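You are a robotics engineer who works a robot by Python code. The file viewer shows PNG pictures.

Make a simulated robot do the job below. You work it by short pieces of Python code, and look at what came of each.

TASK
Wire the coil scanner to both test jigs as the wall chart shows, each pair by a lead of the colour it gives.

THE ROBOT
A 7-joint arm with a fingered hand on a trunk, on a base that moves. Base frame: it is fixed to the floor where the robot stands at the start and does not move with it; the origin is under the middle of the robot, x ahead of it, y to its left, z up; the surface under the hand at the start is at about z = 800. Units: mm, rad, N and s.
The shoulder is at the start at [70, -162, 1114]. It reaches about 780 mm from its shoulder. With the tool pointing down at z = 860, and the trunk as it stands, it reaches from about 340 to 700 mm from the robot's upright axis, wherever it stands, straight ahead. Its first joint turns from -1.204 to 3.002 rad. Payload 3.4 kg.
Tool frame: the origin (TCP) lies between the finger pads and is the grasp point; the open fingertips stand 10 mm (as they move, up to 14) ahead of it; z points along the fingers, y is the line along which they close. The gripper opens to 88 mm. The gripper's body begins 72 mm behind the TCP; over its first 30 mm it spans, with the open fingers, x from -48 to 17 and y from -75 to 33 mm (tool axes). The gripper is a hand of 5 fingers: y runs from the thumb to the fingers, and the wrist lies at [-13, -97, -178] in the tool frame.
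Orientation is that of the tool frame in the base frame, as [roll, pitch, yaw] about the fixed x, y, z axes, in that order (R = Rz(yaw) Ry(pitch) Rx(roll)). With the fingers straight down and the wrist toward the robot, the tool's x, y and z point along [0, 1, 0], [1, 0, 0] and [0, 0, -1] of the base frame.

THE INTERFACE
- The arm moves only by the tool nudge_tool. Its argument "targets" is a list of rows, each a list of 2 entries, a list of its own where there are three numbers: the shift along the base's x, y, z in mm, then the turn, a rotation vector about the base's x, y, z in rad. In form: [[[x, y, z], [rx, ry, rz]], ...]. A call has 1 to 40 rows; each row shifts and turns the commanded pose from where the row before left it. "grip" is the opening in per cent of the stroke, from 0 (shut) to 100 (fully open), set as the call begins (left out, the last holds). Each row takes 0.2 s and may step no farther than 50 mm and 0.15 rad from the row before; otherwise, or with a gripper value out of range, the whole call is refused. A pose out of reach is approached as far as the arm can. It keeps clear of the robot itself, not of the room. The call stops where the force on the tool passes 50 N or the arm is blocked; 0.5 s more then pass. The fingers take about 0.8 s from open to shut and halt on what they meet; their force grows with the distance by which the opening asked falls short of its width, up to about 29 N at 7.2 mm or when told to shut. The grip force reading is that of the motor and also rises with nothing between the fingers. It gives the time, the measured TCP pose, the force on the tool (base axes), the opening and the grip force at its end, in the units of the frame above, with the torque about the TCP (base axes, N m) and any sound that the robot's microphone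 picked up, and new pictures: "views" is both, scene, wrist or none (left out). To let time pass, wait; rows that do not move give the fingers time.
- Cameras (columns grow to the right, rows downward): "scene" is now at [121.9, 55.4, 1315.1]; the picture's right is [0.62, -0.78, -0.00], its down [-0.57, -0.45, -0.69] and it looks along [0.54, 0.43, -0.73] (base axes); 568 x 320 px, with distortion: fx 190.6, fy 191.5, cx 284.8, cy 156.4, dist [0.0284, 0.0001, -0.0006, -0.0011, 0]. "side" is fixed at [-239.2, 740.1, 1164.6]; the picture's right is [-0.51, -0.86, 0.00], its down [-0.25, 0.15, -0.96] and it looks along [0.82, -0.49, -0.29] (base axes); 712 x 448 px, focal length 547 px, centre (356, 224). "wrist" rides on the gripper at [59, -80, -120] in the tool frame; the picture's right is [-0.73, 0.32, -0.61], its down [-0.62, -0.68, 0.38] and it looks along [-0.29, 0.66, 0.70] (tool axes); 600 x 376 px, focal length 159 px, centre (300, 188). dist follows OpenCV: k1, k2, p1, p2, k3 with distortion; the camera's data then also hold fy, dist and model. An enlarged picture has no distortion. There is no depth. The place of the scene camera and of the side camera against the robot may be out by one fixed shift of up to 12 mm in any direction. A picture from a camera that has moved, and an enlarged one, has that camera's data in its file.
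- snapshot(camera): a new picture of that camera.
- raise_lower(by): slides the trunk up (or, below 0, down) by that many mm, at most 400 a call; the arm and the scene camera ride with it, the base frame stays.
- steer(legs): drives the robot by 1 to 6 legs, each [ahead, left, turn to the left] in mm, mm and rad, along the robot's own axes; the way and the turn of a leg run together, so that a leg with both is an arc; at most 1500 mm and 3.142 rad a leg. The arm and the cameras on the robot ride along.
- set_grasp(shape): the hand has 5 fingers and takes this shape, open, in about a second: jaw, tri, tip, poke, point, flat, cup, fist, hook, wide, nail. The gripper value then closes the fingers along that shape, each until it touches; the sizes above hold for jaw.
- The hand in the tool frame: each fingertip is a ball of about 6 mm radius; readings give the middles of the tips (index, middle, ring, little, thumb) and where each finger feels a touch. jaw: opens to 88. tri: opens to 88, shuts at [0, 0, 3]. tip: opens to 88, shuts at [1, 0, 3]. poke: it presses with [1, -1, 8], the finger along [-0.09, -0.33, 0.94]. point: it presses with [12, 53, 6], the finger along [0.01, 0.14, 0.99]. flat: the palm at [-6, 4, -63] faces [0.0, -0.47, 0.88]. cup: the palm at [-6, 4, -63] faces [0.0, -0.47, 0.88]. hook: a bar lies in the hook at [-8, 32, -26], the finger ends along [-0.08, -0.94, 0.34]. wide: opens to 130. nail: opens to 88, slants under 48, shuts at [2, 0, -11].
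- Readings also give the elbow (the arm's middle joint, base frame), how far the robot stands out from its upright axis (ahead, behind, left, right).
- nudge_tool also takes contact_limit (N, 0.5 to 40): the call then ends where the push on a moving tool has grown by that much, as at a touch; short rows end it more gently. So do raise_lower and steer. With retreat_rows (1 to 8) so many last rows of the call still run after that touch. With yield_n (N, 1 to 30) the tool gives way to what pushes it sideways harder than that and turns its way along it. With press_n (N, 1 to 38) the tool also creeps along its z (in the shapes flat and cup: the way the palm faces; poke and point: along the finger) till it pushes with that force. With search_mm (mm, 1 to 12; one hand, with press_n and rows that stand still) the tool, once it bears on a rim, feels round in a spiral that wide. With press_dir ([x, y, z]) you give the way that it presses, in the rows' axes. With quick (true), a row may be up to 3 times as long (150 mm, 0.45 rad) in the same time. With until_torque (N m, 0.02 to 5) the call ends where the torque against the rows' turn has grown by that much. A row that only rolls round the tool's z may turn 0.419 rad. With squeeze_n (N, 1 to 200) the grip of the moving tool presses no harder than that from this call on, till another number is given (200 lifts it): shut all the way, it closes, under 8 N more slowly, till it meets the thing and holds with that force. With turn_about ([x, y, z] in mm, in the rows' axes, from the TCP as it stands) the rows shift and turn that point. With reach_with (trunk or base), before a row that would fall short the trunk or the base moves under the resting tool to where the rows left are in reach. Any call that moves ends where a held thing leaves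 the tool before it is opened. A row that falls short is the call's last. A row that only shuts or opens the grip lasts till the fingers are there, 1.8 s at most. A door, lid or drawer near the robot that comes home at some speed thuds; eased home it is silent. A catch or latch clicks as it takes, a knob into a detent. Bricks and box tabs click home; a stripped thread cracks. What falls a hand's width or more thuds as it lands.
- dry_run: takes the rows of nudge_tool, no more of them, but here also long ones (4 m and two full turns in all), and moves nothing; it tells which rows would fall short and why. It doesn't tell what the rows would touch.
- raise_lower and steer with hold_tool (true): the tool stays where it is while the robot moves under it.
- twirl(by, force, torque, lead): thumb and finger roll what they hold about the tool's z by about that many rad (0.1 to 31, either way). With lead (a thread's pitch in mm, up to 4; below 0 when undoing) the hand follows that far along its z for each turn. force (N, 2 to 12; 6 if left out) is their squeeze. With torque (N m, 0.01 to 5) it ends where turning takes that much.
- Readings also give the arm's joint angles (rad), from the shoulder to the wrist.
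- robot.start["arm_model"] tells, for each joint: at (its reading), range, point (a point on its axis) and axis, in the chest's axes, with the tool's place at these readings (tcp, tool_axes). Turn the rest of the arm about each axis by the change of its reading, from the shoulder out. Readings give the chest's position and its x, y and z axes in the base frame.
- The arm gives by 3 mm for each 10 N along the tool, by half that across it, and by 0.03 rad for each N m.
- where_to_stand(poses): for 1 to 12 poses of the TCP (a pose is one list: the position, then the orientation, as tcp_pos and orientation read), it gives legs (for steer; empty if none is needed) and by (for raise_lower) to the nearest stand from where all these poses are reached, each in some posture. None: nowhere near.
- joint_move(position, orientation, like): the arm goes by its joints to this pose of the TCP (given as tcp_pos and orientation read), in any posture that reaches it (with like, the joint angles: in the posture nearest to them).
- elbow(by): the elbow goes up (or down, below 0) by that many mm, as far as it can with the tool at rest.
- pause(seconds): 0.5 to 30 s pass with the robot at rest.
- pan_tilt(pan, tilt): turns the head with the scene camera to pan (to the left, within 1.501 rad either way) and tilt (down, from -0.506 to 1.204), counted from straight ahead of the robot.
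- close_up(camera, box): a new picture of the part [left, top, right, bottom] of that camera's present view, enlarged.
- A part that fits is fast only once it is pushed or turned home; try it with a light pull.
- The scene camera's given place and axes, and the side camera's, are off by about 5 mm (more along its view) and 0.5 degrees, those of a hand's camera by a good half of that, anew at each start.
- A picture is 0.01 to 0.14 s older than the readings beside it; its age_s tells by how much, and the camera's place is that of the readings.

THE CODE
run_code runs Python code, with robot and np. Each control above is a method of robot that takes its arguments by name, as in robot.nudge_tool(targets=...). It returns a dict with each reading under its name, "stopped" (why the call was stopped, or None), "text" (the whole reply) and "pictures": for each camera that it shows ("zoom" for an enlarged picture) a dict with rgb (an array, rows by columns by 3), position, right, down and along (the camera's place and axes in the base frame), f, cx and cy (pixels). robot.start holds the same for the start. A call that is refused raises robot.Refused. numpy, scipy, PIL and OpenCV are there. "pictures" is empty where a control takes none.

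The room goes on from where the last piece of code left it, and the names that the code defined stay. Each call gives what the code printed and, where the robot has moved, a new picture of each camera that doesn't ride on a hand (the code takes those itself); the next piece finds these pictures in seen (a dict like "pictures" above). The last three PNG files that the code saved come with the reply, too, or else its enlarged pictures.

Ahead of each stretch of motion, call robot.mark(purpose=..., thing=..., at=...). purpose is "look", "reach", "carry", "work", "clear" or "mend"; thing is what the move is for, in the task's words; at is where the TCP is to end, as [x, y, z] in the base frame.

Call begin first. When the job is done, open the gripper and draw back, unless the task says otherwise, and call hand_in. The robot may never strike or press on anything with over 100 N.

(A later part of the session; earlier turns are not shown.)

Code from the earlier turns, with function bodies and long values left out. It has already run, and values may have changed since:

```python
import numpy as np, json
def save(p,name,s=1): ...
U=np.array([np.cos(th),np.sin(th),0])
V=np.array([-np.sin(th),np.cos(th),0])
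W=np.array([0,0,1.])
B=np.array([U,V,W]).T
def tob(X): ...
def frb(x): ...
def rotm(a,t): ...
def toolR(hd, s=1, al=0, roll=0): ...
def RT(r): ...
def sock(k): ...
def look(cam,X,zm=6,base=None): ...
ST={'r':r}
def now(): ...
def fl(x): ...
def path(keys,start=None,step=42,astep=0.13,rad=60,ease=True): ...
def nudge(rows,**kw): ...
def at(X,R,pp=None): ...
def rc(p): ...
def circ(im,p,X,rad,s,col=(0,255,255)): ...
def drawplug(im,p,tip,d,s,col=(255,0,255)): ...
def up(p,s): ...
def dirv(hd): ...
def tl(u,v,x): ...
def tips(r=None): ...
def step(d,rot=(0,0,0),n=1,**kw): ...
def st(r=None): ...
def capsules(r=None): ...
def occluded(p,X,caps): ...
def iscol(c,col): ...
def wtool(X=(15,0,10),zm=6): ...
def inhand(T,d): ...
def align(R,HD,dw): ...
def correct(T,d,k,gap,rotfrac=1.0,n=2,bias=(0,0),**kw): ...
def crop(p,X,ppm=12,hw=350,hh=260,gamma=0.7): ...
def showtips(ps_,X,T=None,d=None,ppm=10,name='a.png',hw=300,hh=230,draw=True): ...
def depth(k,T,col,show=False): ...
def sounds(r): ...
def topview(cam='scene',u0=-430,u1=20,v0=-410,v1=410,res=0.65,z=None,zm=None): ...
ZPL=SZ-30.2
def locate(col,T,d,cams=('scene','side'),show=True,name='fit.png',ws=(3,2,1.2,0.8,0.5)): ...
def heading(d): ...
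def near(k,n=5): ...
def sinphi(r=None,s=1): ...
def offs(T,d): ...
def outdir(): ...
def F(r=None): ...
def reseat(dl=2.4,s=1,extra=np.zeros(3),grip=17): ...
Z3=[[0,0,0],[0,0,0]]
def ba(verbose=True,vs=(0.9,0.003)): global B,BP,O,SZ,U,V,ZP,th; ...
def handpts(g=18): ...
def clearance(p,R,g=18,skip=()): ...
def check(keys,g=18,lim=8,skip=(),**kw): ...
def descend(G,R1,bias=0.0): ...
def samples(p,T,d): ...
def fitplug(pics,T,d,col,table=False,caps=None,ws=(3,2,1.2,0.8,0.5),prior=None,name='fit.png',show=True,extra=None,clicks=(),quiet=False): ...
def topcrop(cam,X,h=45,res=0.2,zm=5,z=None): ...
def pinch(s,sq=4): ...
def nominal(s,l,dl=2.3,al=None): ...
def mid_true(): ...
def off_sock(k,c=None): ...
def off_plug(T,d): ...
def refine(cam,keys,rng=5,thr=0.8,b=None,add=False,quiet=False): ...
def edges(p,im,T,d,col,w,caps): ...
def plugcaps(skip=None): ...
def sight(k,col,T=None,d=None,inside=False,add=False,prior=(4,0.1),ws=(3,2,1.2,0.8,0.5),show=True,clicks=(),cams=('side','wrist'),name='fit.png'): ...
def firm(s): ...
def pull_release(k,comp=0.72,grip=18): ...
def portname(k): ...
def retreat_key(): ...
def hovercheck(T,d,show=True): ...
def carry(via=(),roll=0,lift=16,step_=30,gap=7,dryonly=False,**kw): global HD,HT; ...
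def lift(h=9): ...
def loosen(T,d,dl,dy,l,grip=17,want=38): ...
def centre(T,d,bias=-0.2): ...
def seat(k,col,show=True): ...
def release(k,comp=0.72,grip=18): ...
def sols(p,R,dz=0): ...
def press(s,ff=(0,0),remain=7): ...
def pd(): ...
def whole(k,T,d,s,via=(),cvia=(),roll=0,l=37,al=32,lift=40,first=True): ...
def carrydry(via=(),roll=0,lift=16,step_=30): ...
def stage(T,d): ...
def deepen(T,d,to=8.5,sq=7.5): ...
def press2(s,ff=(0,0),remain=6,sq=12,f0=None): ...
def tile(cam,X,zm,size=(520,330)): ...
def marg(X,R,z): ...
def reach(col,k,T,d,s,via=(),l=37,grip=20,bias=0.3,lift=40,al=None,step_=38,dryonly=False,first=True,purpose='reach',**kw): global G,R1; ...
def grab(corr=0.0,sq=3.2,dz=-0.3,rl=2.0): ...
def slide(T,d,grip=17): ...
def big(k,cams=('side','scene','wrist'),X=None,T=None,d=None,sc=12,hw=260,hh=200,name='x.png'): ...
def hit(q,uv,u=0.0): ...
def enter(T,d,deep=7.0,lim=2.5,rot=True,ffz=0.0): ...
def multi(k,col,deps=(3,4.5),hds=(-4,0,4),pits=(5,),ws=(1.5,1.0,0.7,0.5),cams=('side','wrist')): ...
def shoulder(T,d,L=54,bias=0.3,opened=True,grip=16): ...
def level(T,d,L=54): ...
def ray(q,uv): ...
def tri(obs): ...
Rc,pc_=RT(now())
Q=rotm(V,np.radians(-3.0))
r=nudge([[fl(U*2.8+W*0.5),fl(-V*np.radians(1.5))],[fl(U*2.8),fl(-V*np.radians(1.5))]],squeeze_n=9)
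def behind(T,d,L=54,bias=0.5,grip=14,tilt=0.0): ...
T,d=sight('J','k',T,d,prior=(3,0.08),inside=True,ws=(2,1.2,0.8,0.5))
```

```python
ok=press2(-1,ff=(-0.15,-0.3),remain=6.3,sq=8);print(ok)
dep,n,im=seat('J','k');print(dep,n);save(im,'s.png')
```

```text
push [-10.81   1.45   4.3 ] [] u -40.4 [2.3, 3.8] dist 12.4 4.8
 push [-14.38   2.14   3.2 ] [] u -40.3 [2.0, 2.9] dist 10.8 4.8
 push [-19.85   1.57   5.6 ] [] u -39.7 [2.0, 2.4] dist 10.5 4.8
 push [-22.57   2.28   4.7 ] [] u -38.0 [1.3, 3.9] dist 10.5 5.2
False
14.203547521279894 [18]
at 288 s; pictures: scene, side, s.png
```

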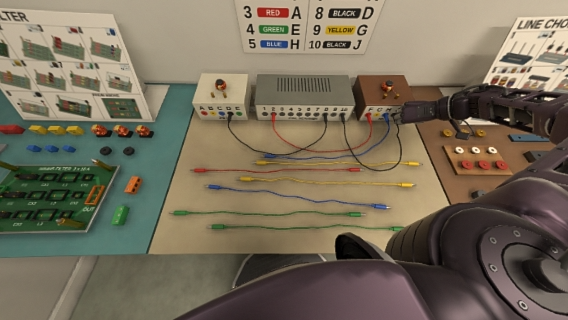

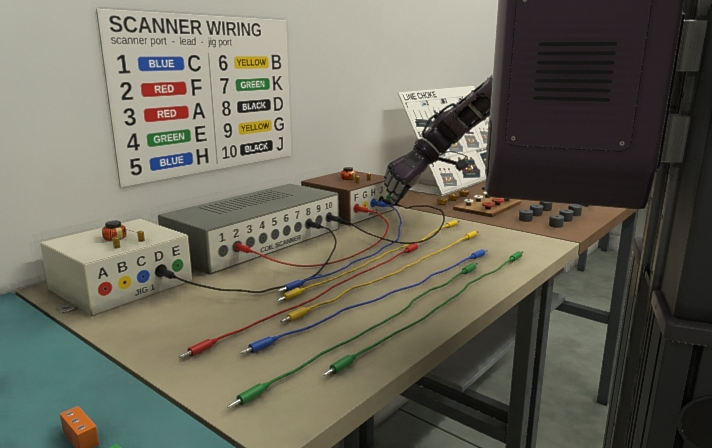

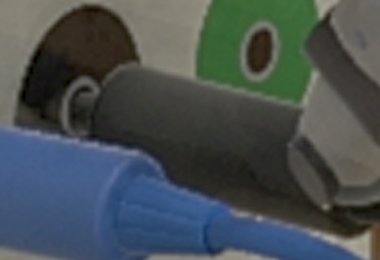

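```python
robot.mark(purpose='mend',thing='black lead, plug into J',at=fl(np.array(now()['tcp_pos'])-U*4))
lat=-ST['lat'];print(lat)
r=step([-22.5*0.72,lat[0],-1.0],n=3);print(F(),pd(),tob(sum(tips())/2))
r=nudge([Z3],grip=10);print(F(),pd())
T,d=sight('J','k',sock('J')+U*12,U,prior=(3,0.08),inside=True,ws=(2,1.2,0.8,0.5));print(np.array(off_sock('J')[:3]))
big('J',T=T,d=d,X=sock('J')-U*28,sc=8)
```

```text
[-0.22 -1.17]
[0.16 0.16 4.5 ] 9.1 [ -39.98 -316.58  839.04]
[0.19 0.25 0.8 ] 21.2
wrist sockets K(-1.6 0.3) 5(-3.1 0.2) corr [-0.53  1.36 -0.05] res 0.02
sight J: depth 13.90 dv 0.04 dz 0.23 hd 0.1 pitch 1.4 n [17, 6] res 0.13 sd [0.4  0.24 0.21] corr [-0.47  1.39 -0.08] | tips to plug axis (out,y,l) (4.99, -3.46, 52.9)
[ 3.93 -3.43 39.1 ]
at 291 s; pictures: scene, side, fit.png, x.png
```

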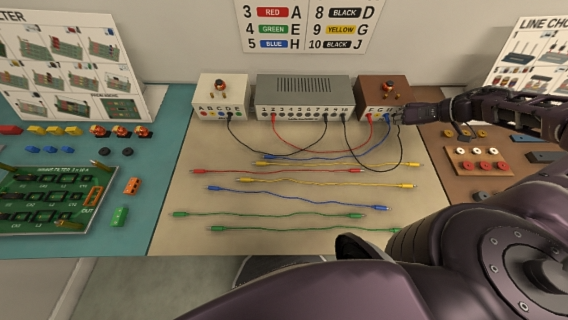

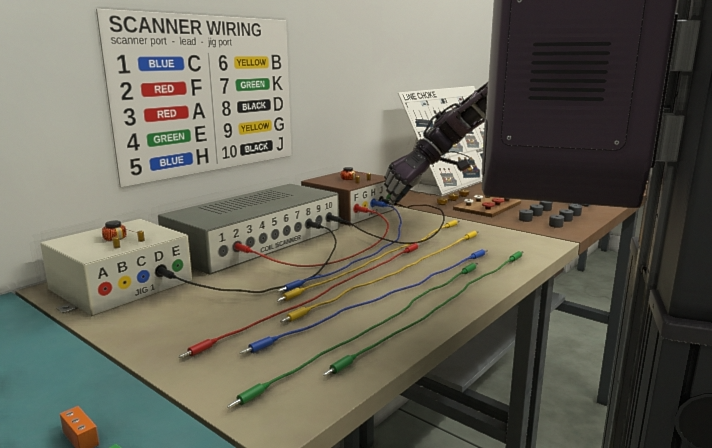

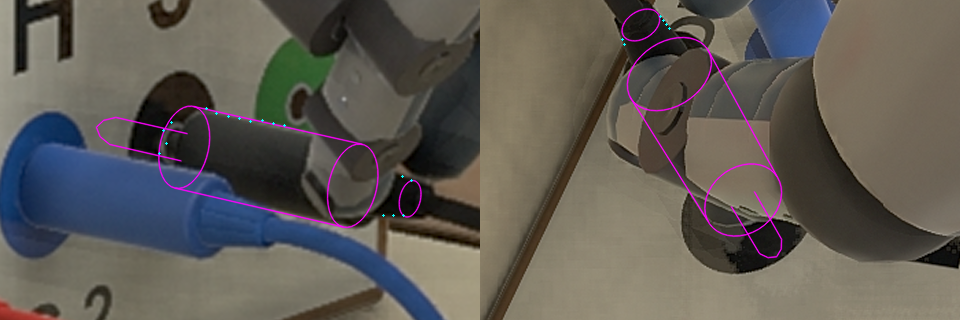

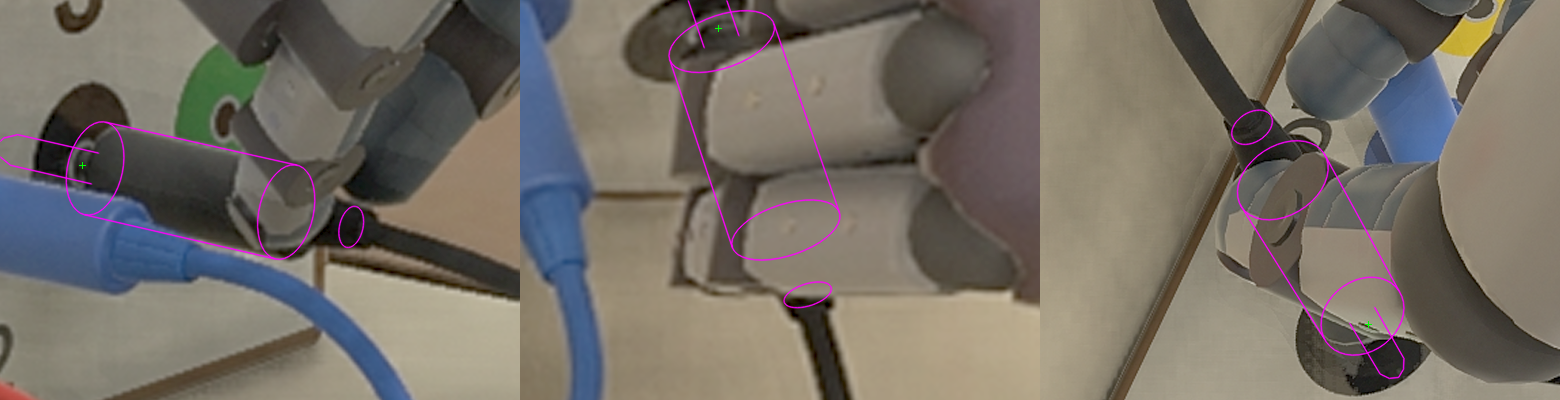

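```python
T,d=sight('J','k',sock('J')+U*11,d,prior=(1.5,0.05),inside=True,ws=(1.0,0.7,0.5))
a,b,c_,yv=off_sock('J');l=off_plug(T,d)[2]
o=outdir()*(a+1.5)+yv*b*0.8-U*max(0,54.5-l)
r=nudge([[fl(o),[0,0,0]]]);print(off_plug(T,d),F())
r=nudge([Z3],grip=0,squeeze_n=5);print('relief pinch: dist',pd(),sinphi(s=-1),F(),r['gripper_force'])
T,d=sight('J','k',T,d,prior=(1.5,0.05),inside=True,ws=(1.0,0.7,0.5));print(np.array(off_sock('J')[:3]))
```

```text
wrist sockets K(-1.6 0.3) 5(-3.1 0.2) corr [-0.52  1.36 -0.05] res 0.02
sight J: depth 11.81 dv -0.00 dz 0.15 hd 0.1 pitch 1.3 n [22, 10] res 0.11 sd [0.26 0.21 0.2 ] corr [-0.88  1.29  0.12] | tips to plug axis (out,y,l) (5.18, -3.44, 51.2)
(-2.84, 1.33, 56.6) [-0.66 -0.09 -0.4 ]
relief pinch: dist 11.8 [-3.4, -1.7] [ 0.26  1.39 -0.5 ] 2.7
wrist sockets K(-1.0 0.4) 5(-2.4 -0.1) corr [-0.54  0.77 -0.13] res 0.01
sight J: depth 13.01 dv 0.16 dz -0.06 hd 0.7 pitch 0.1 n [23, 0] res 0.26 sd [0.34 0.48 0.3 ] corr [-0.63  0.75 -0.1 ] | tips to plug axis (out,y,l) (-4.4, 1.4, 57.8)
[-4.53  1.94 44.78]
at 292 s; pictures: scene, side, fit.png
```

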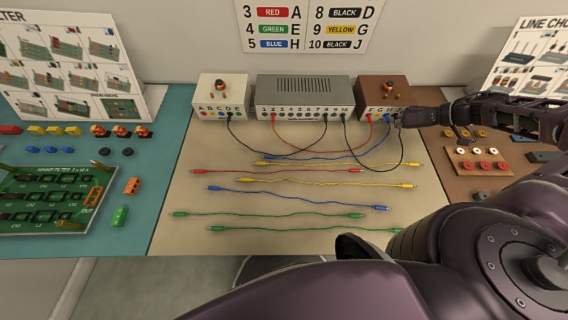

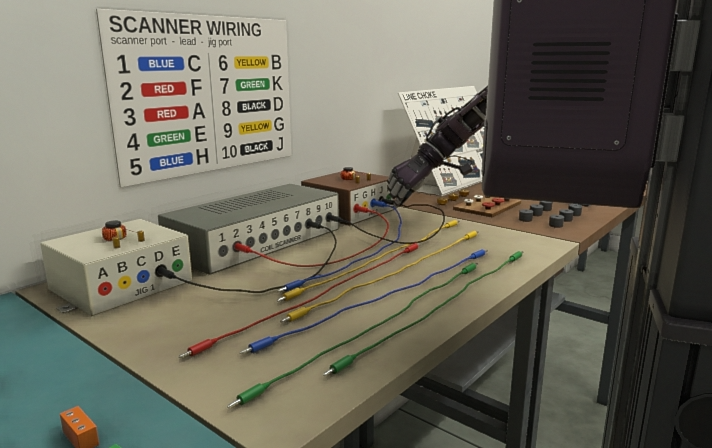

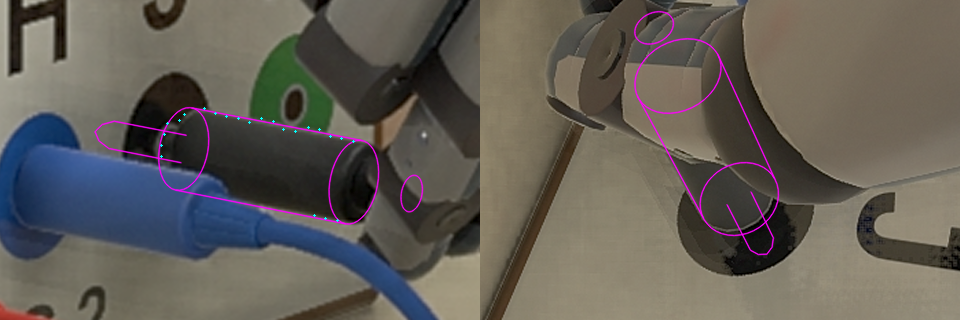

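```python
robot.mark(purpose='work',thing='black lead, plug into J',at=fl(np.array(now()['tcp_pos'])+U*7+W*2))
r=step([3.0,1.0,2.2],squeeze_n=3);print(pd(),sinphi(s=-1),F(),np.array(off_sock('J')[:3]))
ok=press2(-1,ff=(-0.12,0.03),remain=4.5,sq=8);print(ok)
dep,n,im=seat('J','k');print(dep,n);save(im,'s.png')
```

```text
11.3 [-4.6, -2.2] [-3.54  1.1  -0.7 ] [-2.73  1.43 44.44]
 push [-10.31   0.44  -2.7 ] [] u -43.5 [-5.5, -2.7] dist 8.2 8.2
False
13.943842309255858 [25]
at 294 s; pictures: scene, side, s.png
```

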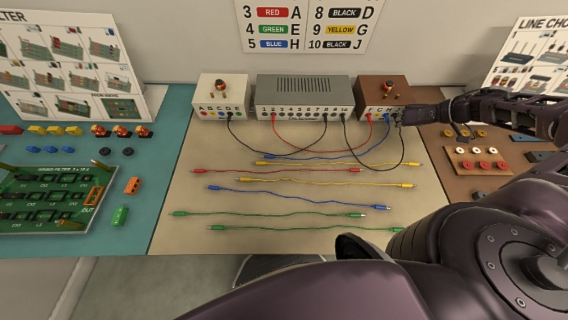

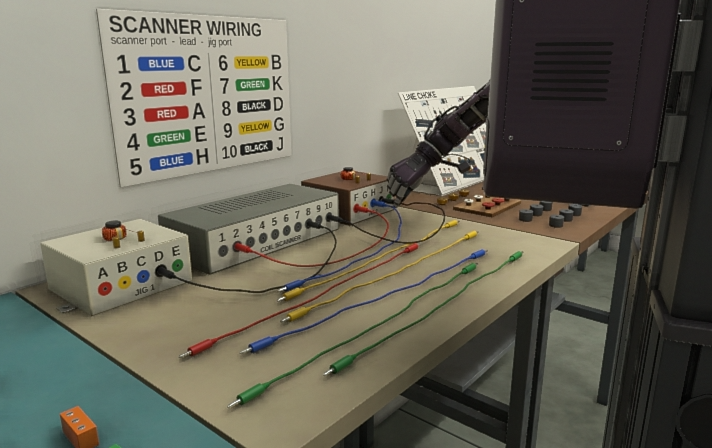

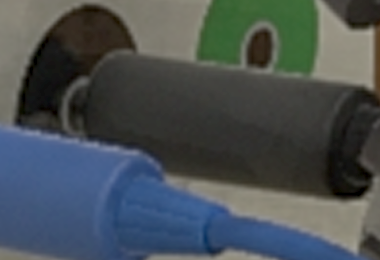

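```python
for i in range(3):
    f=F();r=step([3.5,f[1]*0.3,np.clip(f[2]*0.4,-1.2,1.2)]);print(F(),sounds(r),pd(),sinphi(s=-1),tob(sum(tips())/2))
    if sounds(r) or F()[0]<-18: break
dep,n,im=seat('J','k');print(dep,n);save(im,'s.png')
```

```text
[-12.58   1.53  -4.9 ] [] 7.6 [-4.6, -5.2] [ -40.34 -315.87  831.15]
[-15.36   0.79  -4.  ] [] 7.1 [-6.6, -6.3] [ -36.45 -316.36  828.84]
[-19.19   1.03  -3.9 ] [] 7.7 [-5.0, -7.6] [ -35.81 -316.42  829.44]
13.823926413437201 [13]
at 296 s; pictures: scene, side, s.png
```

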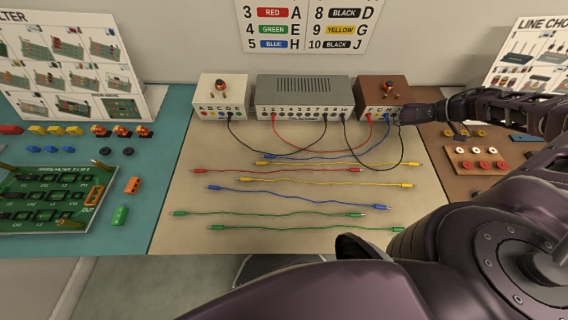

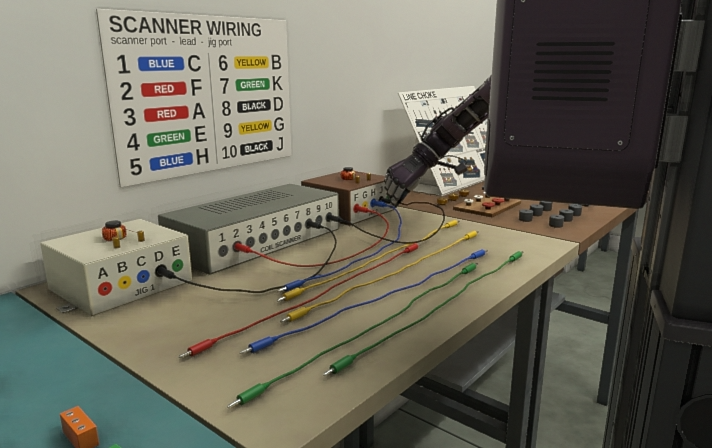

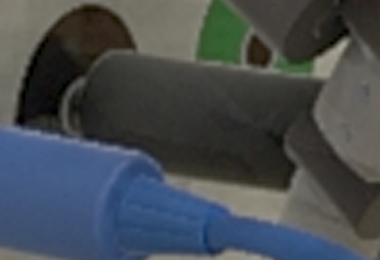

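```python
robot.mark(purpose='mend',thing='black lead, plug into J',at=fl(np.array(now()['tcp_pos'])-U*6+W*7))
r=step([-19*0.72,-0.5,0.5],n=3);print(F(),pd(),tob(sum(tips())/2))
r=nudge([[fl(-U*2),[0,0,0]],[fl(-U*2+W*2.5),[0,0,0]],[fl(W*2.5),[0,0,0]],Z3,Z3],grip=13);print(F(),pd(),tob(sum(tips())/2))
T,d=sight('J','k',sock('J')+U*12.5,U,prior=(1.5,0.05),inside=True,ws=(1.2,0.8,0.5));print(np.array(off_sock('J')[:3]))
big('J',T=T,d=d,X=sock('J')-U*28,sc=8)
```

```text
[ 0.13  1.01 -3.1 ] 6.4 [ -36.9  -314.21  830.41]
[-0.22  0.92  0.5 ] 25.2 [ -41.92 -315.95  837.65]
wrist sockets K(0.5 -0.8) 5(0.9 -0.9) corr [ 0.28 -0.46  0.66] res 0.01
sight J: depth 13.63 dv -0.15 dz 0.12 hd -0.9 pitch 0.6 n [17, 10] res 0.10 sd [0.34 0.25 0.23] corr [ 0.39 -0.43  0.62] | tips to plug axis (out,y,l) (1.27, 1.98, 54.3)
[ 0.79  1.3  40.74]
at 298 s; pictures: scene, side, fit.png, x.png
```

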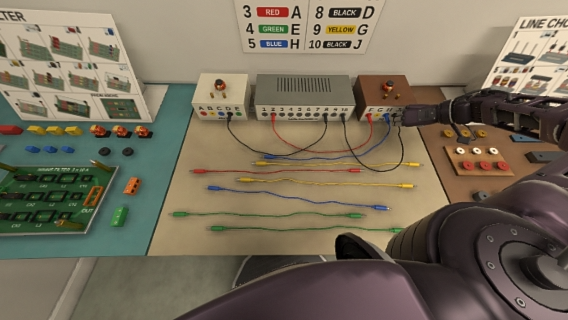

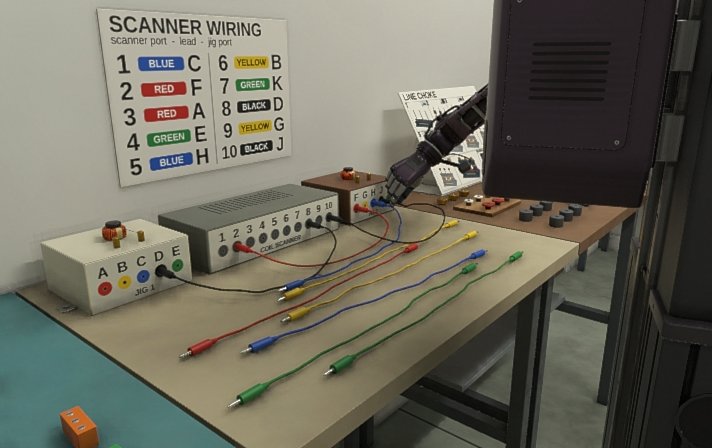

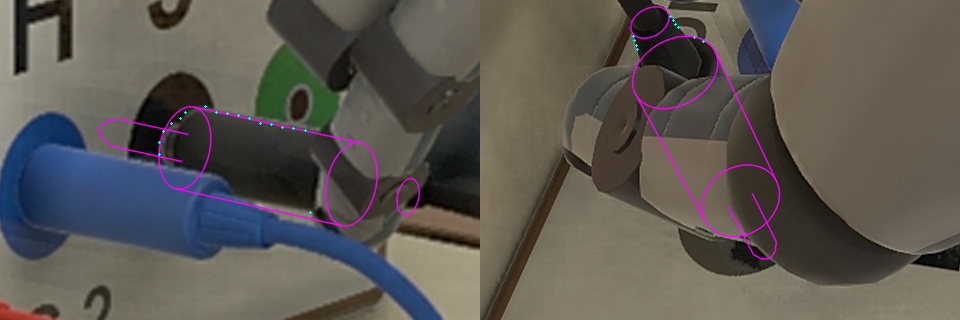

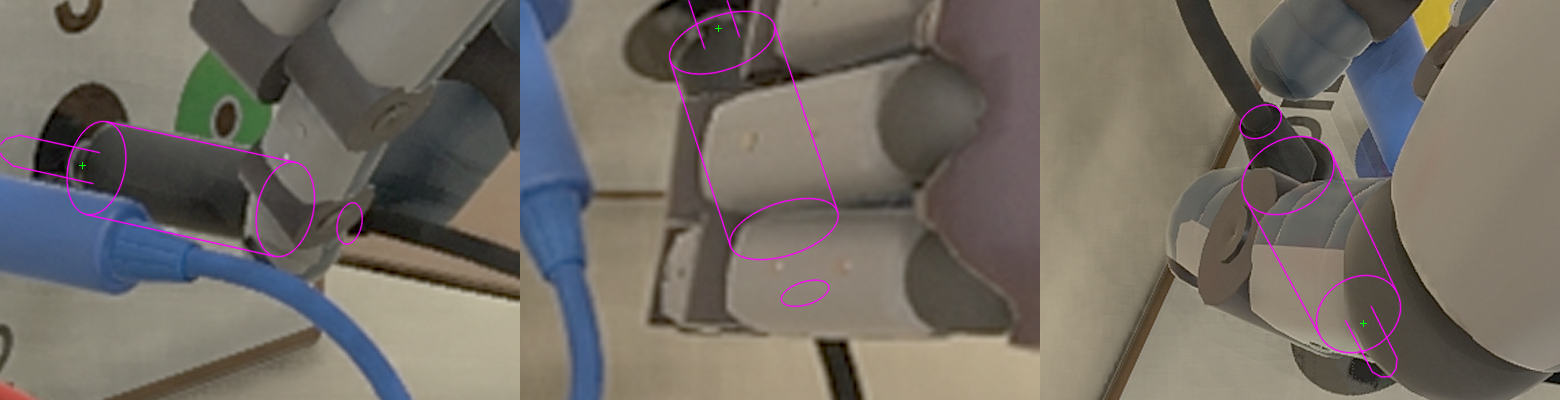

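```python
robot.mark(purpose='work',thing='black lead, plug into J',at=fl(np.array(now()['tcp_pos'])+U*4))
r=step([0.5,1.2,-1.3]);r=nudge([Z3],grip=0,squeeze_n=5);print('relief pinch: dist',pd(),sinphi(s=-1),F(),r['gripper_force'],tob(sum(tips())/2))
T,d=sight('J','k',T,d,prior=(1.5,0.05),inside=True,ws=(1.0,0.7,0.5));print(np.array(off_sock('J')[:3]))
```

```text
relief pinch: dist 15.8 [-0.6, -0.3] [-0.41 -0.28 -0.2 ] 2.6 [ -40.31 -316.37  835.26]
wrist sockets K(-0.3 -0.2) 5(-0.9 -0.2) corr [-0.11  0.26  0.24] res 0.0
sight J: depth 13.41 dv 0.09 dz -0.22 hd 0.3 pitch -0.8 n [18, 3] res 0.12 sd [0.36 0.25 0.23] corr [-0.07  0.27  0.23] | tips to plug axis (out,y,l) (-1.8, 0.14, 53.0)
[-1.31  0.33 39.6 ]
at 300 s; pictures: scene, side, fit.png
```

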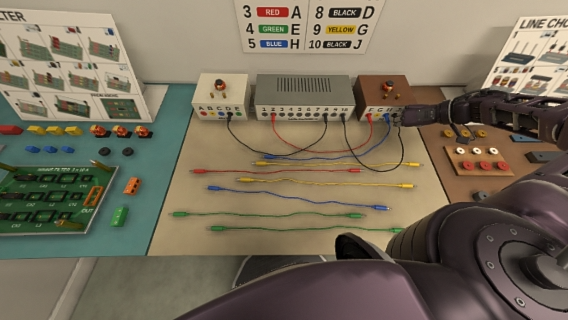

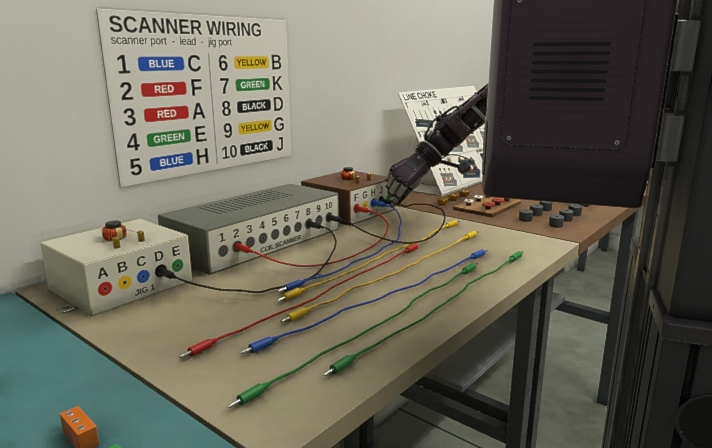

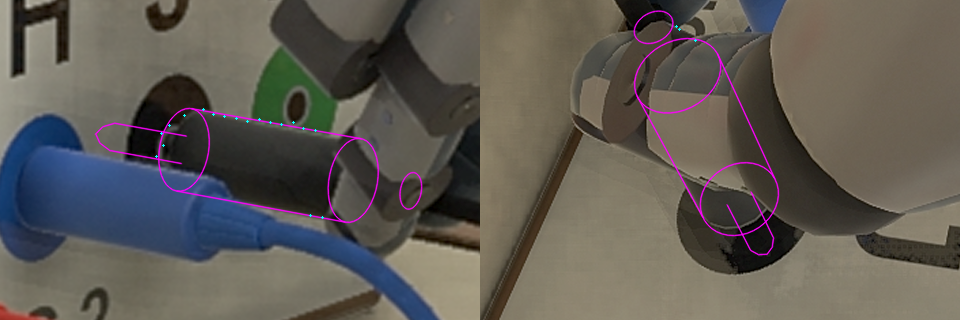

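```python
ok=press2(-1,ff=(-0.12,0.06),remain=3.5,sq=10);print(ok)
dep,n,im=seat('J','k');print(dep,n);save(im,'s.png')
```

```text
push [-7.4  -0.65 -0.4 ] [] u -39.6 [-1.9, -0.3] dist 13.9 10.5
 push [-10.21   0.41  -0.1 ] [] u -38.8 [-2.0, -0.8] dist 12.5 10.0
 push [-10.59  -0.1   -1.3 ] [] u -35.7 [-2.3, -1.0] dist 12.0 10.5
 push [-11.13  -0.12  -0.3 ] ['heard: snap'] u -33.8 [-3.1, -2.0] dist 12.0 9.8
True
15.767401429835578 [9]
at 303 s; pictures: scene, side, s.png
```

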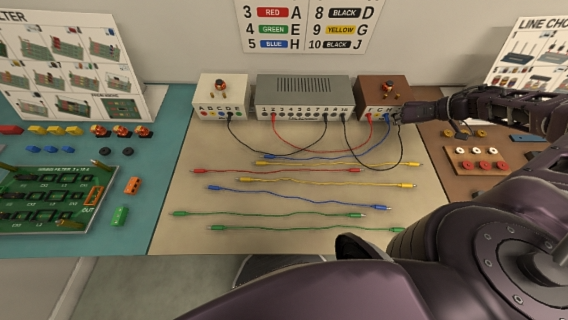

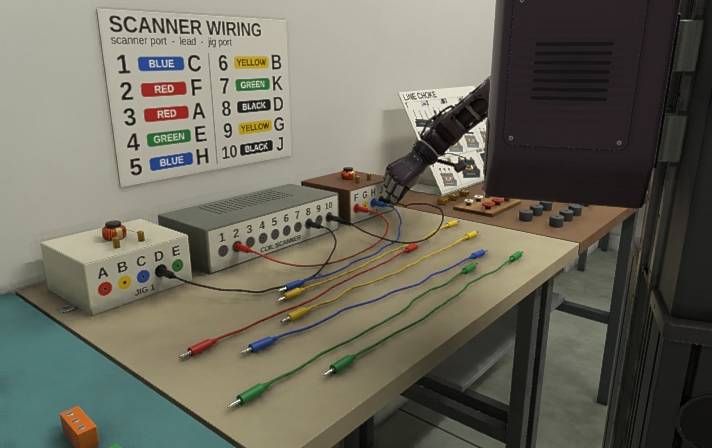

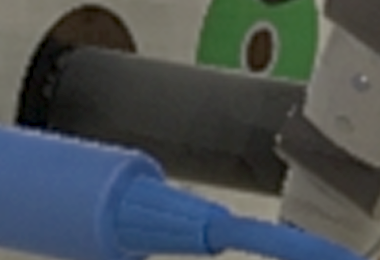

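```python
r=step([3.0,-0.2,0.3]);ST['lat']=ST['lat']+[-0.2,0.3];print(F(),pd(),tob(sum(tips())/2))
pull_release('J',comp=0.75,grip=13)
dep,n,im=seat('J','k');print(dep,n);save(im,'s.png')
tv=topview('side',u0=-300,res=0.7,zm=3);save(tv,'tv.png')
save(np.hstack([tile('scene',[-150,130,806],5),tile('side',[-150,130,806],6)]),'x.png')
```

```text
[-15.21   0.63  -2.2 ] 11.0 [ -33.04 -316.81  833.49]
pull [-1.17 -0.34  0.2 ] [] tips [ -35.01 -315.4   835.37]
open 13.5 [0.44 0.06 0.5 ]
15.36733420460069 [10]
at 306 s; pictures: scene, side, s.png, tv.png, x.png
```

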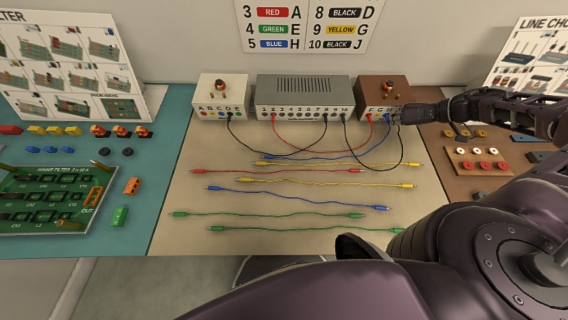

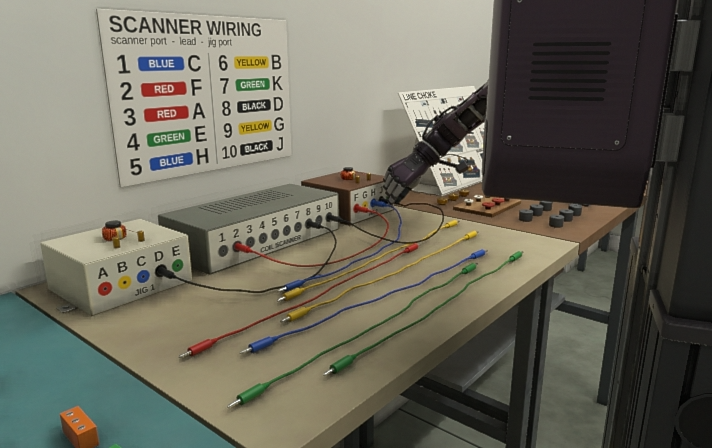

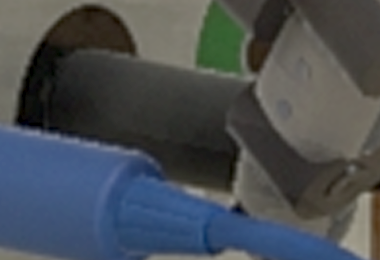

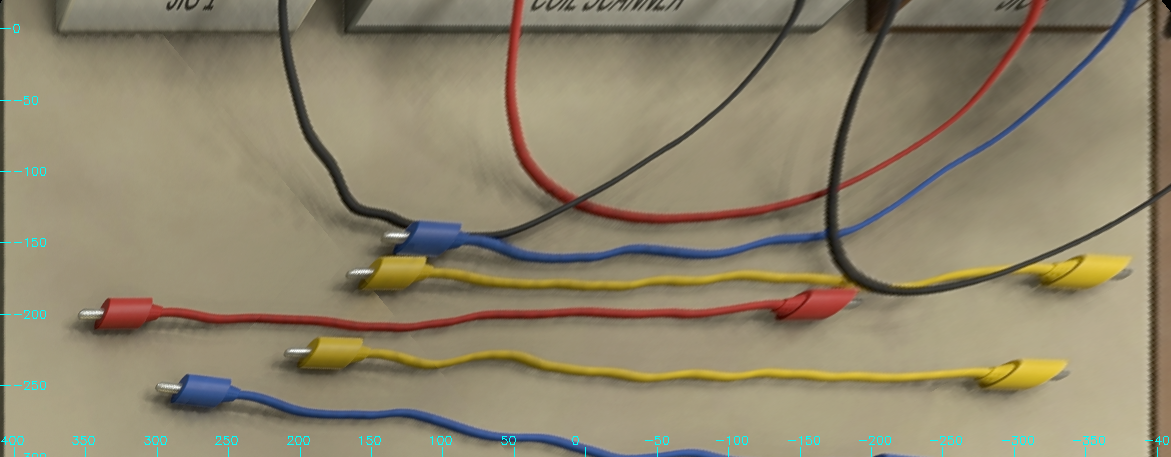

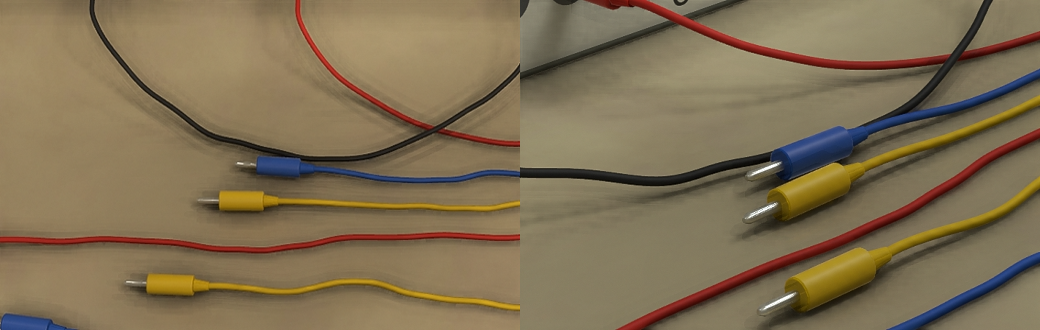

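```python
T,d=locate('b',frb([-151,146,0]),dirv(90),cams=('side','scene'),ws=(2,1.2,0.8,0.5));print(tob(T),heading(d))
```

```text
fit tip [-150.01  146.7   806.55] hd 86.9 pitch 0.0 n [59, 62] med res 0.14 sd [0.07 0.1  0.  ]
[-150.01  146.7   806.55] 86.89054808369089
at 306 s; pictures: fit.png
```

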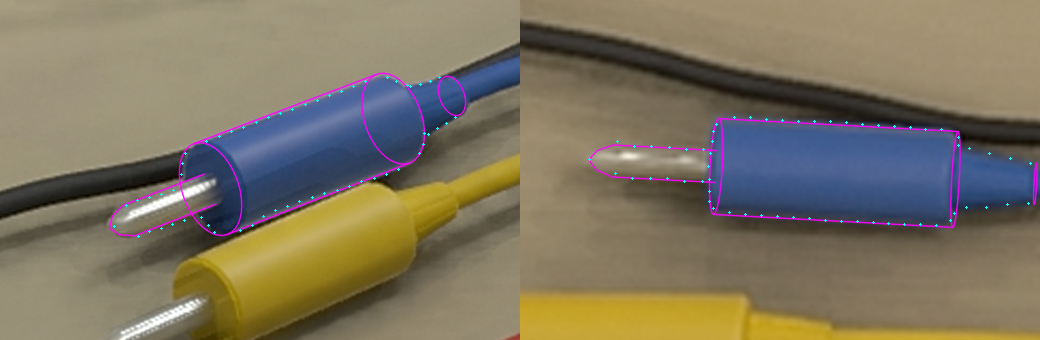

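```python
a=np.hstack([tile('scene',[-150,-270,815],3.5,(760,440)),tile('side',[-150,-280,815],5,(700,440))])
save(a,'x.png')
tv=topview('scene',u0=-400,res=0.7,zm=2);save(tv,'tv.png')
```

```text
at 306 s; pictures: x.png, tv.png
```

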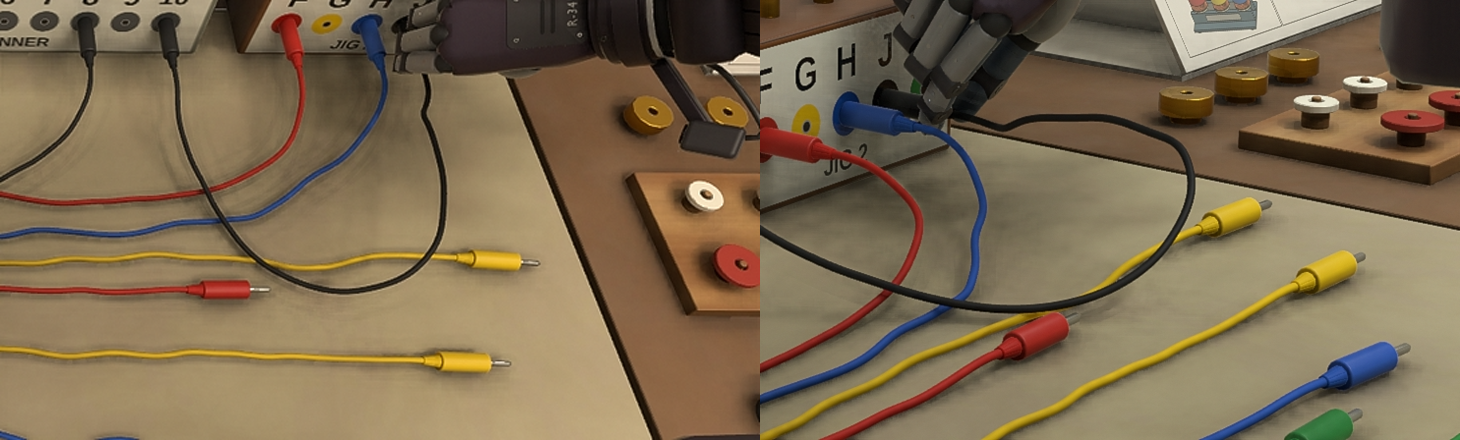

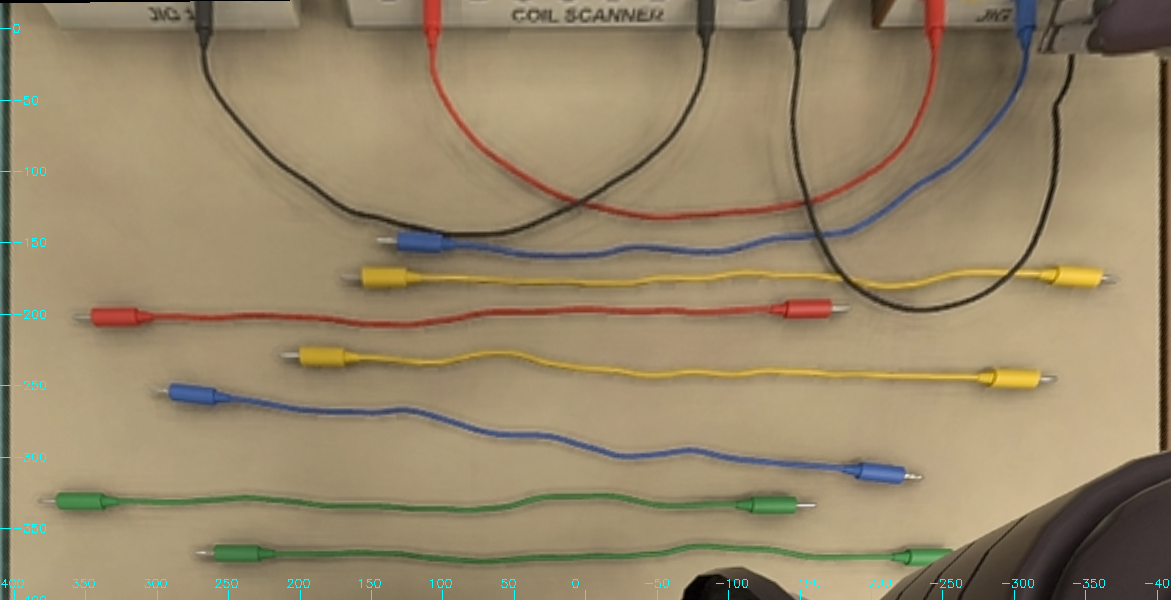

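```python
Tb,db=T.copy(),d.copy()
ST.update(thing='blue lead, plug for 5',col='b',k='5',s=-1,l=37,al=32)
G=T-d*37;G[2]=ZPL;R1=toolR(heading(d),-1,32,0);S0=T+d*14+R1[:,1]*-2.0;S0[2]=ZPL;print(tob(S0),tob(G))
whole('5',T,d,-1,via=[([-120,-220,900],10,-1),([-150,50,890],60,-1)],cvia=[([-125,60,862],45,0)])
k1_=[retreat_key(),at(frb([-115,-230,900]),toolR(10,-1,32,0))]
k2_=[at(frb([-150,70,890]),toolR(62,-1,32,0)),at(S0+W*40,R1),at(S0+W*16,R1)]
check(k1_+k2_,g=12,lim=6,step=45,astep=0.14)
robot.mark(purpose='reach',thing=ST['thing'],at=fl(at(G+W*2,R1)[0]))
rows=path(k1_+k2_,step=45,astep=0.14);print(len(rows))
r=nudge(rows[:4]);r=nudge(rows[4:],grip=3,squeeze_n=200);print(tob(sum(tips())/2),pd(),r['joint angles'],r['stopped'])
showtips([look('side',S0,6),look('wrist',S0,4)],S0+W*3-d*10,T,d,5,hw=260,hh=170,name='h.png')
```

```text
[-147.25  160.57  806.55] [-152.02  109.76  806.55]
whole: 9 rows; every row is in reach
clear: {'plugJ': (3.0, 'thumb', 0.01)} | every row is in reach
15
[-148.19  159.54  825.15] 15.6 [1.278, 0.656, -1.751, 1.45, -0.866, 1.101, 0.667] None
at 310 s; pictures: scene, side, h.png
```

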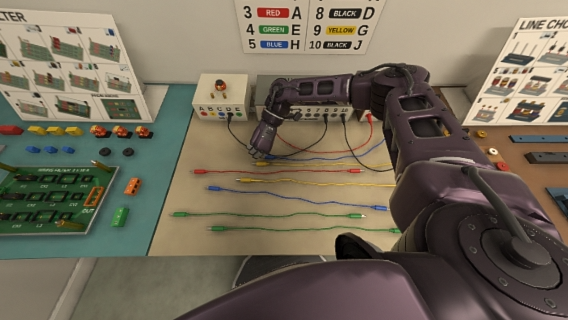

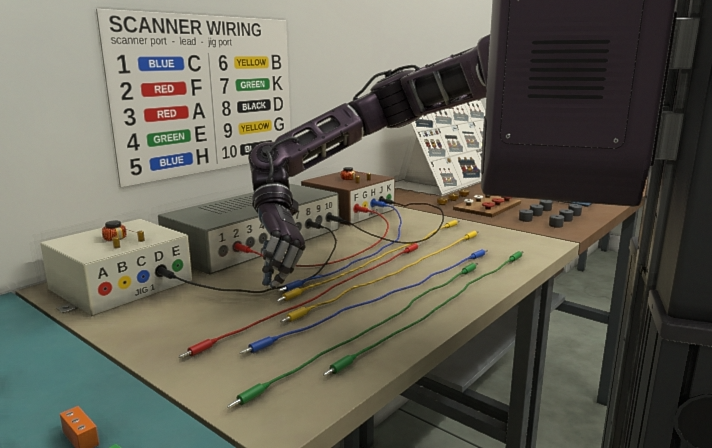

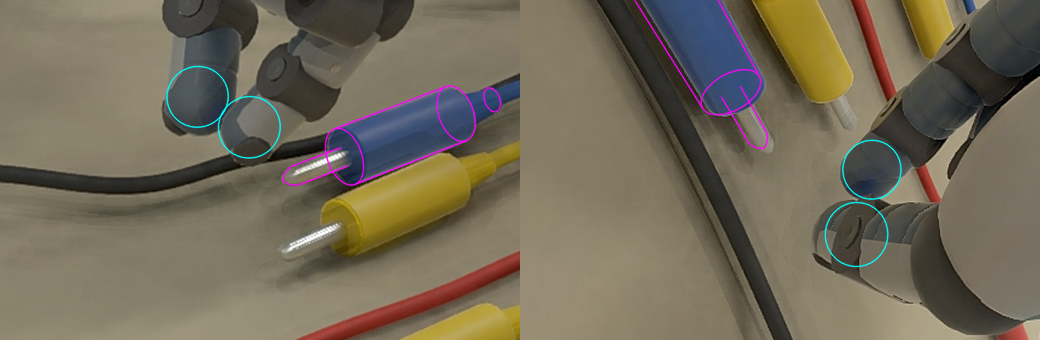

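```python
c=sum(tips())/2;lat=(S0-c)*0.7;lat[2]=0;h=c[2]-G[2]
ax=np.cross(R1[:,1],-W);ax/=np.linalg.norm(ax);rv=ax*np.radians(1.0)
r=nudge([[fl(lat/2-W*(h-6.5)/2),fl(rv/2)]]*2+[[fl(-W*1.5),[0,0,0]]]*6,contact_limit=2.0);print([round(float(x[2]-G[2]),1) for x in tips()],F(),r['touch'],r['stopped'])
zt=np.mean([x[2] for x in tips()])-G[2]
if r['stopped'] and zt<4.2:
    c=sum(tips())/2;y=R1[:,1];e=(G-c);e_l=y*(e@y)*0.8;e_a=d*(e@d)
    rows=[[fl(W*0.9+e_l*0.5),[0,0,0]],[fl(e_l*0.5+e_a*0.1),[0,0,0]]]+[[fl(e_a*0.9/5),[0,0,0]]]*5
    r=nudge(rows,grip=18);print([tob(x) for x in tips()],F(),r['touch'],r['stopped'])
T,d=locate('b',T,d,cams=('side','wrist'),ws=(2,1.2,0.8,0.5),show=False);print(tob(T),heading(d))
showtips([look('side',G,6),look('wrist',G,4)],G+W*3,T,d,6,hw=260,hh=170,name='h.png')
```

```text
[0.5, 2.9] [0.98 0.41 1.6 ] [[3.2, 8.9, 10.0], None, None, None, None] stopped in row 7: the force on the tool changed by as much as was asked; the commanded pose now lies on the row's line, as far along as the tool got
Traceback (most recent call last):
  File "code167", line 8, in <module>
    r=nudge(rows,grip=18);print([tob(x) for x in tips()],F(),r['touch'],r['stopped'])
                                                             ~^^^^^^^^^
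KeyError: 'touch'
at 314 s; pictures: scene, side
```

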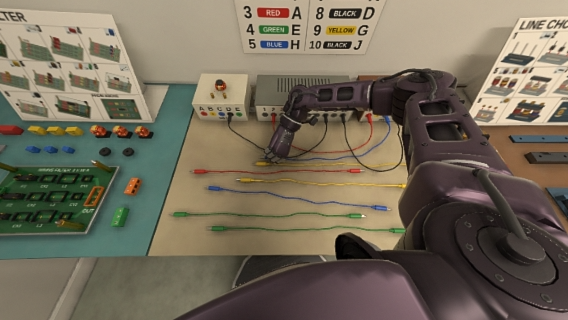

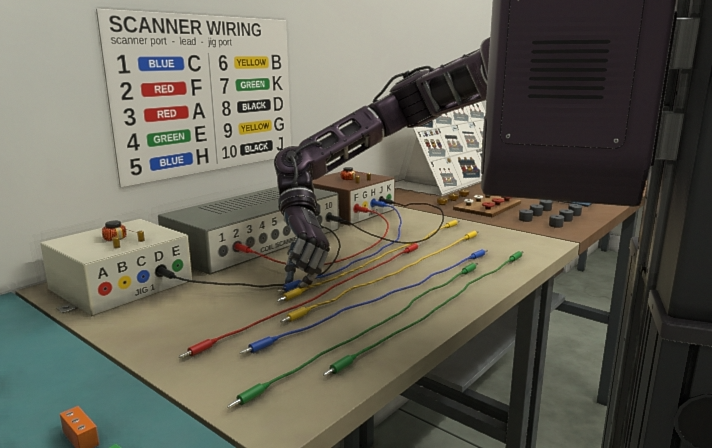

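```python
print([tob(x) for x in tips()],F(),now().get('touch'),now()['stopped'])
T,d=locate('b',T,d,cams=('side','wrist'),ws=(2,1.2,0.8,0.5),show=False);print(tob(T),heading(d))
showtips([look('side',G,6),look('wrist',G,4)],G+W*3,T,d,7,hw=300,hh=200,name='h.png')
```

```text
[array([-165.51,  110.94,  808.6 ]), array([-136.45,  109.68,  809.64])] [0.95 0.63 0.7 ] None None
fit tip [-150.15  146.78  806.55] hd 87.3 pitch 0.0 n [45, 28] med res 0.04 sd [0.09 0.18 0.  ]
[-150.15  146.78  806.55] 87.28891270506385
at 314 s; pictures: h.png
```

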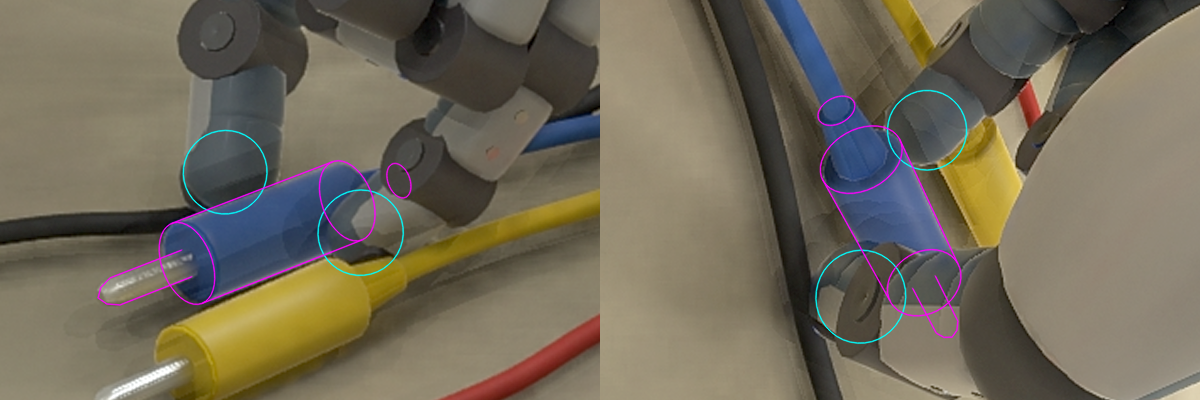

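```python
c=sum(tips())/2;y=R1[:,1];lat=y*((G-c)@y)*0.7
r=nudge([[fl(lat-W*0.6),[0,0,0]]]+[[fl(-W*1.2),[0,0,0]]]*4,contact_limit=2.0);print([round(float(x[2]-G[2]),1) for x in tips()],F(),r.get('touch'),bool(r['stopped']))
r=nudge([[fl(-W*0.2),[0,0,0]]],grip=0,squeeze_n=3.2);print('pinch',pd(),r['finger_gap'],r['gripper_force'],sinphi(s=-1),F(),[round(float(x[2]-G[2]),1) for x in tips()])
cvia=[([-125,62,858],45,0)]
print(carrydry(via=cvia));carry(via=cvia,dryonly=True)
```

```text
[2.2, 2.6] [-0.29 -0.54  1.9 ] None True
pinch 18.6 0.9 3.3 [1.1, 0.7] [0.19 0.25 2.2 ] [0.0, 2.4]
carry+push: 18 every row is in reach
True
clear: {} | every row is in reach
at 316 s; pictures: scene, side
```

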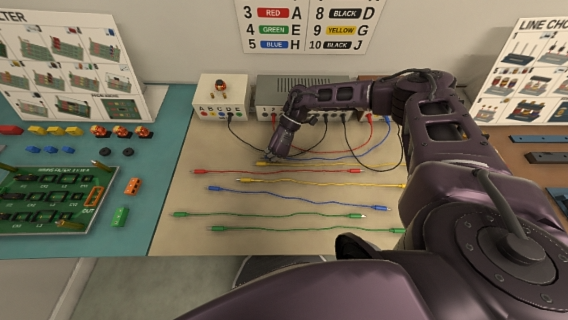

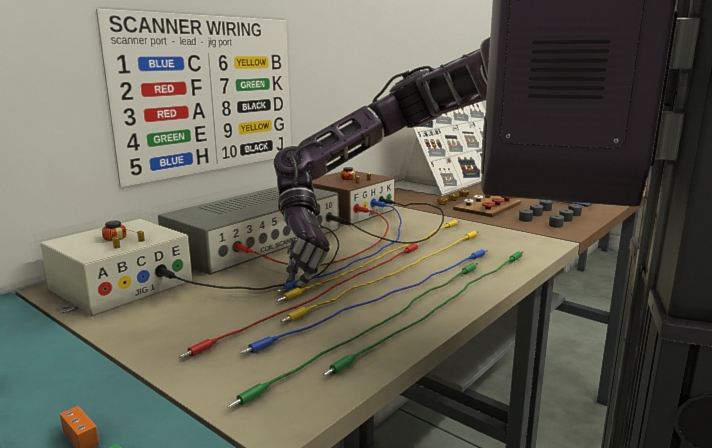

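```python
T,d=locate('b',T,d,cams=('side','wrist'),ws=(2,1.2,0.8,0.5),show=False);print(tob(T),heading(d),now()['fingertips'],now().get('touch'))
showtips([look('side',G,6),look('wrist',G,5)],G+W*3,T,d,10,hw=300,hh=200,name='h.png')
```

```text
fit tip [-149.51  146.38  806.55] hd 88.4 pitch 0.0 n [42, 23] med res 0.13 sd [0.1  0.15 0.  ]
[-149.51  146.38  806.55] 88.35583521321601 [[1.6, 7.4, 3.8], [-7.2, -2.9, -42.6], [-21.1, -6.4, -48.4], [-31.4, -7.5, -55.1], [-0.9, -11.0, 3.0]] [[0.8, 5.7, 5.6], None, None, None, [-1.1, -6.7, 3.9]]
at 316 s; pictures: h.png
```

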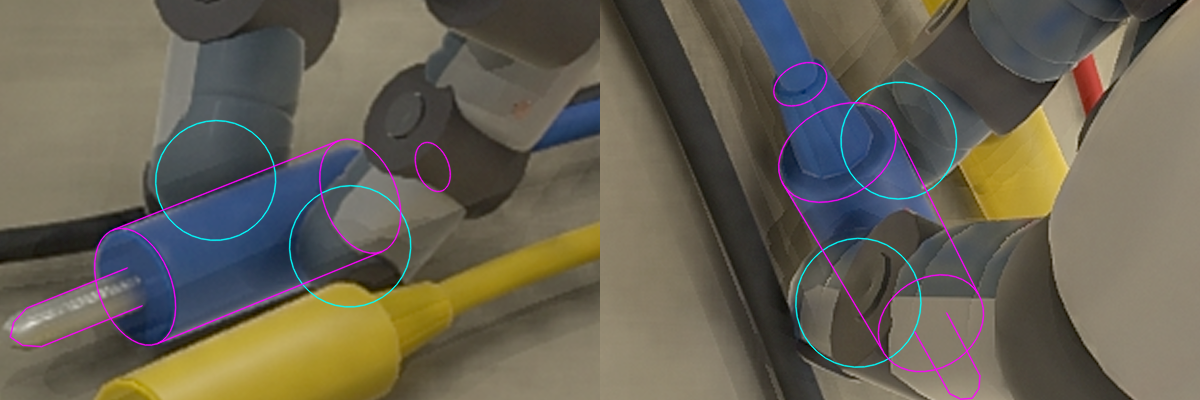

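```python
T,d=carry(via=cvia,lift=14,step_=24)
big('5',T=T,d=d,X=sock('5')-U*22,sc=8)
```

```text
clear: {} | every row is in reach
go 14 rows; err [-2.44  0.2  -1.07] [ 0.32  0.08 -0.26] F [-0.16 -0.47 -0.8 ] gap 0.9 2.9 q [ 1.17  1.19 -1.7   1.95 -2.37  0.39  2.93] cz 1167.0 stop None
held: gap 0.9 [0.9, 0.5]
wrist sockets 6(0.6 -0.1) 7(0.5 -0.0) corr [ 0.29 -0.47 -0.07] res 0.02
sight 5: depth -8.67 dv 0.15 dz -0.61 hd -0.5 pitch 2.4 n [29, 17] res 0.08 sd [0.29 0.38 0.32] corr [ 0.17 -0.49 -0.03] | tips to plug axis (out,y,l) (2.5, 0.5, 37.3)
at 320 s; pictures: scene, side, fit.png, x.png
```

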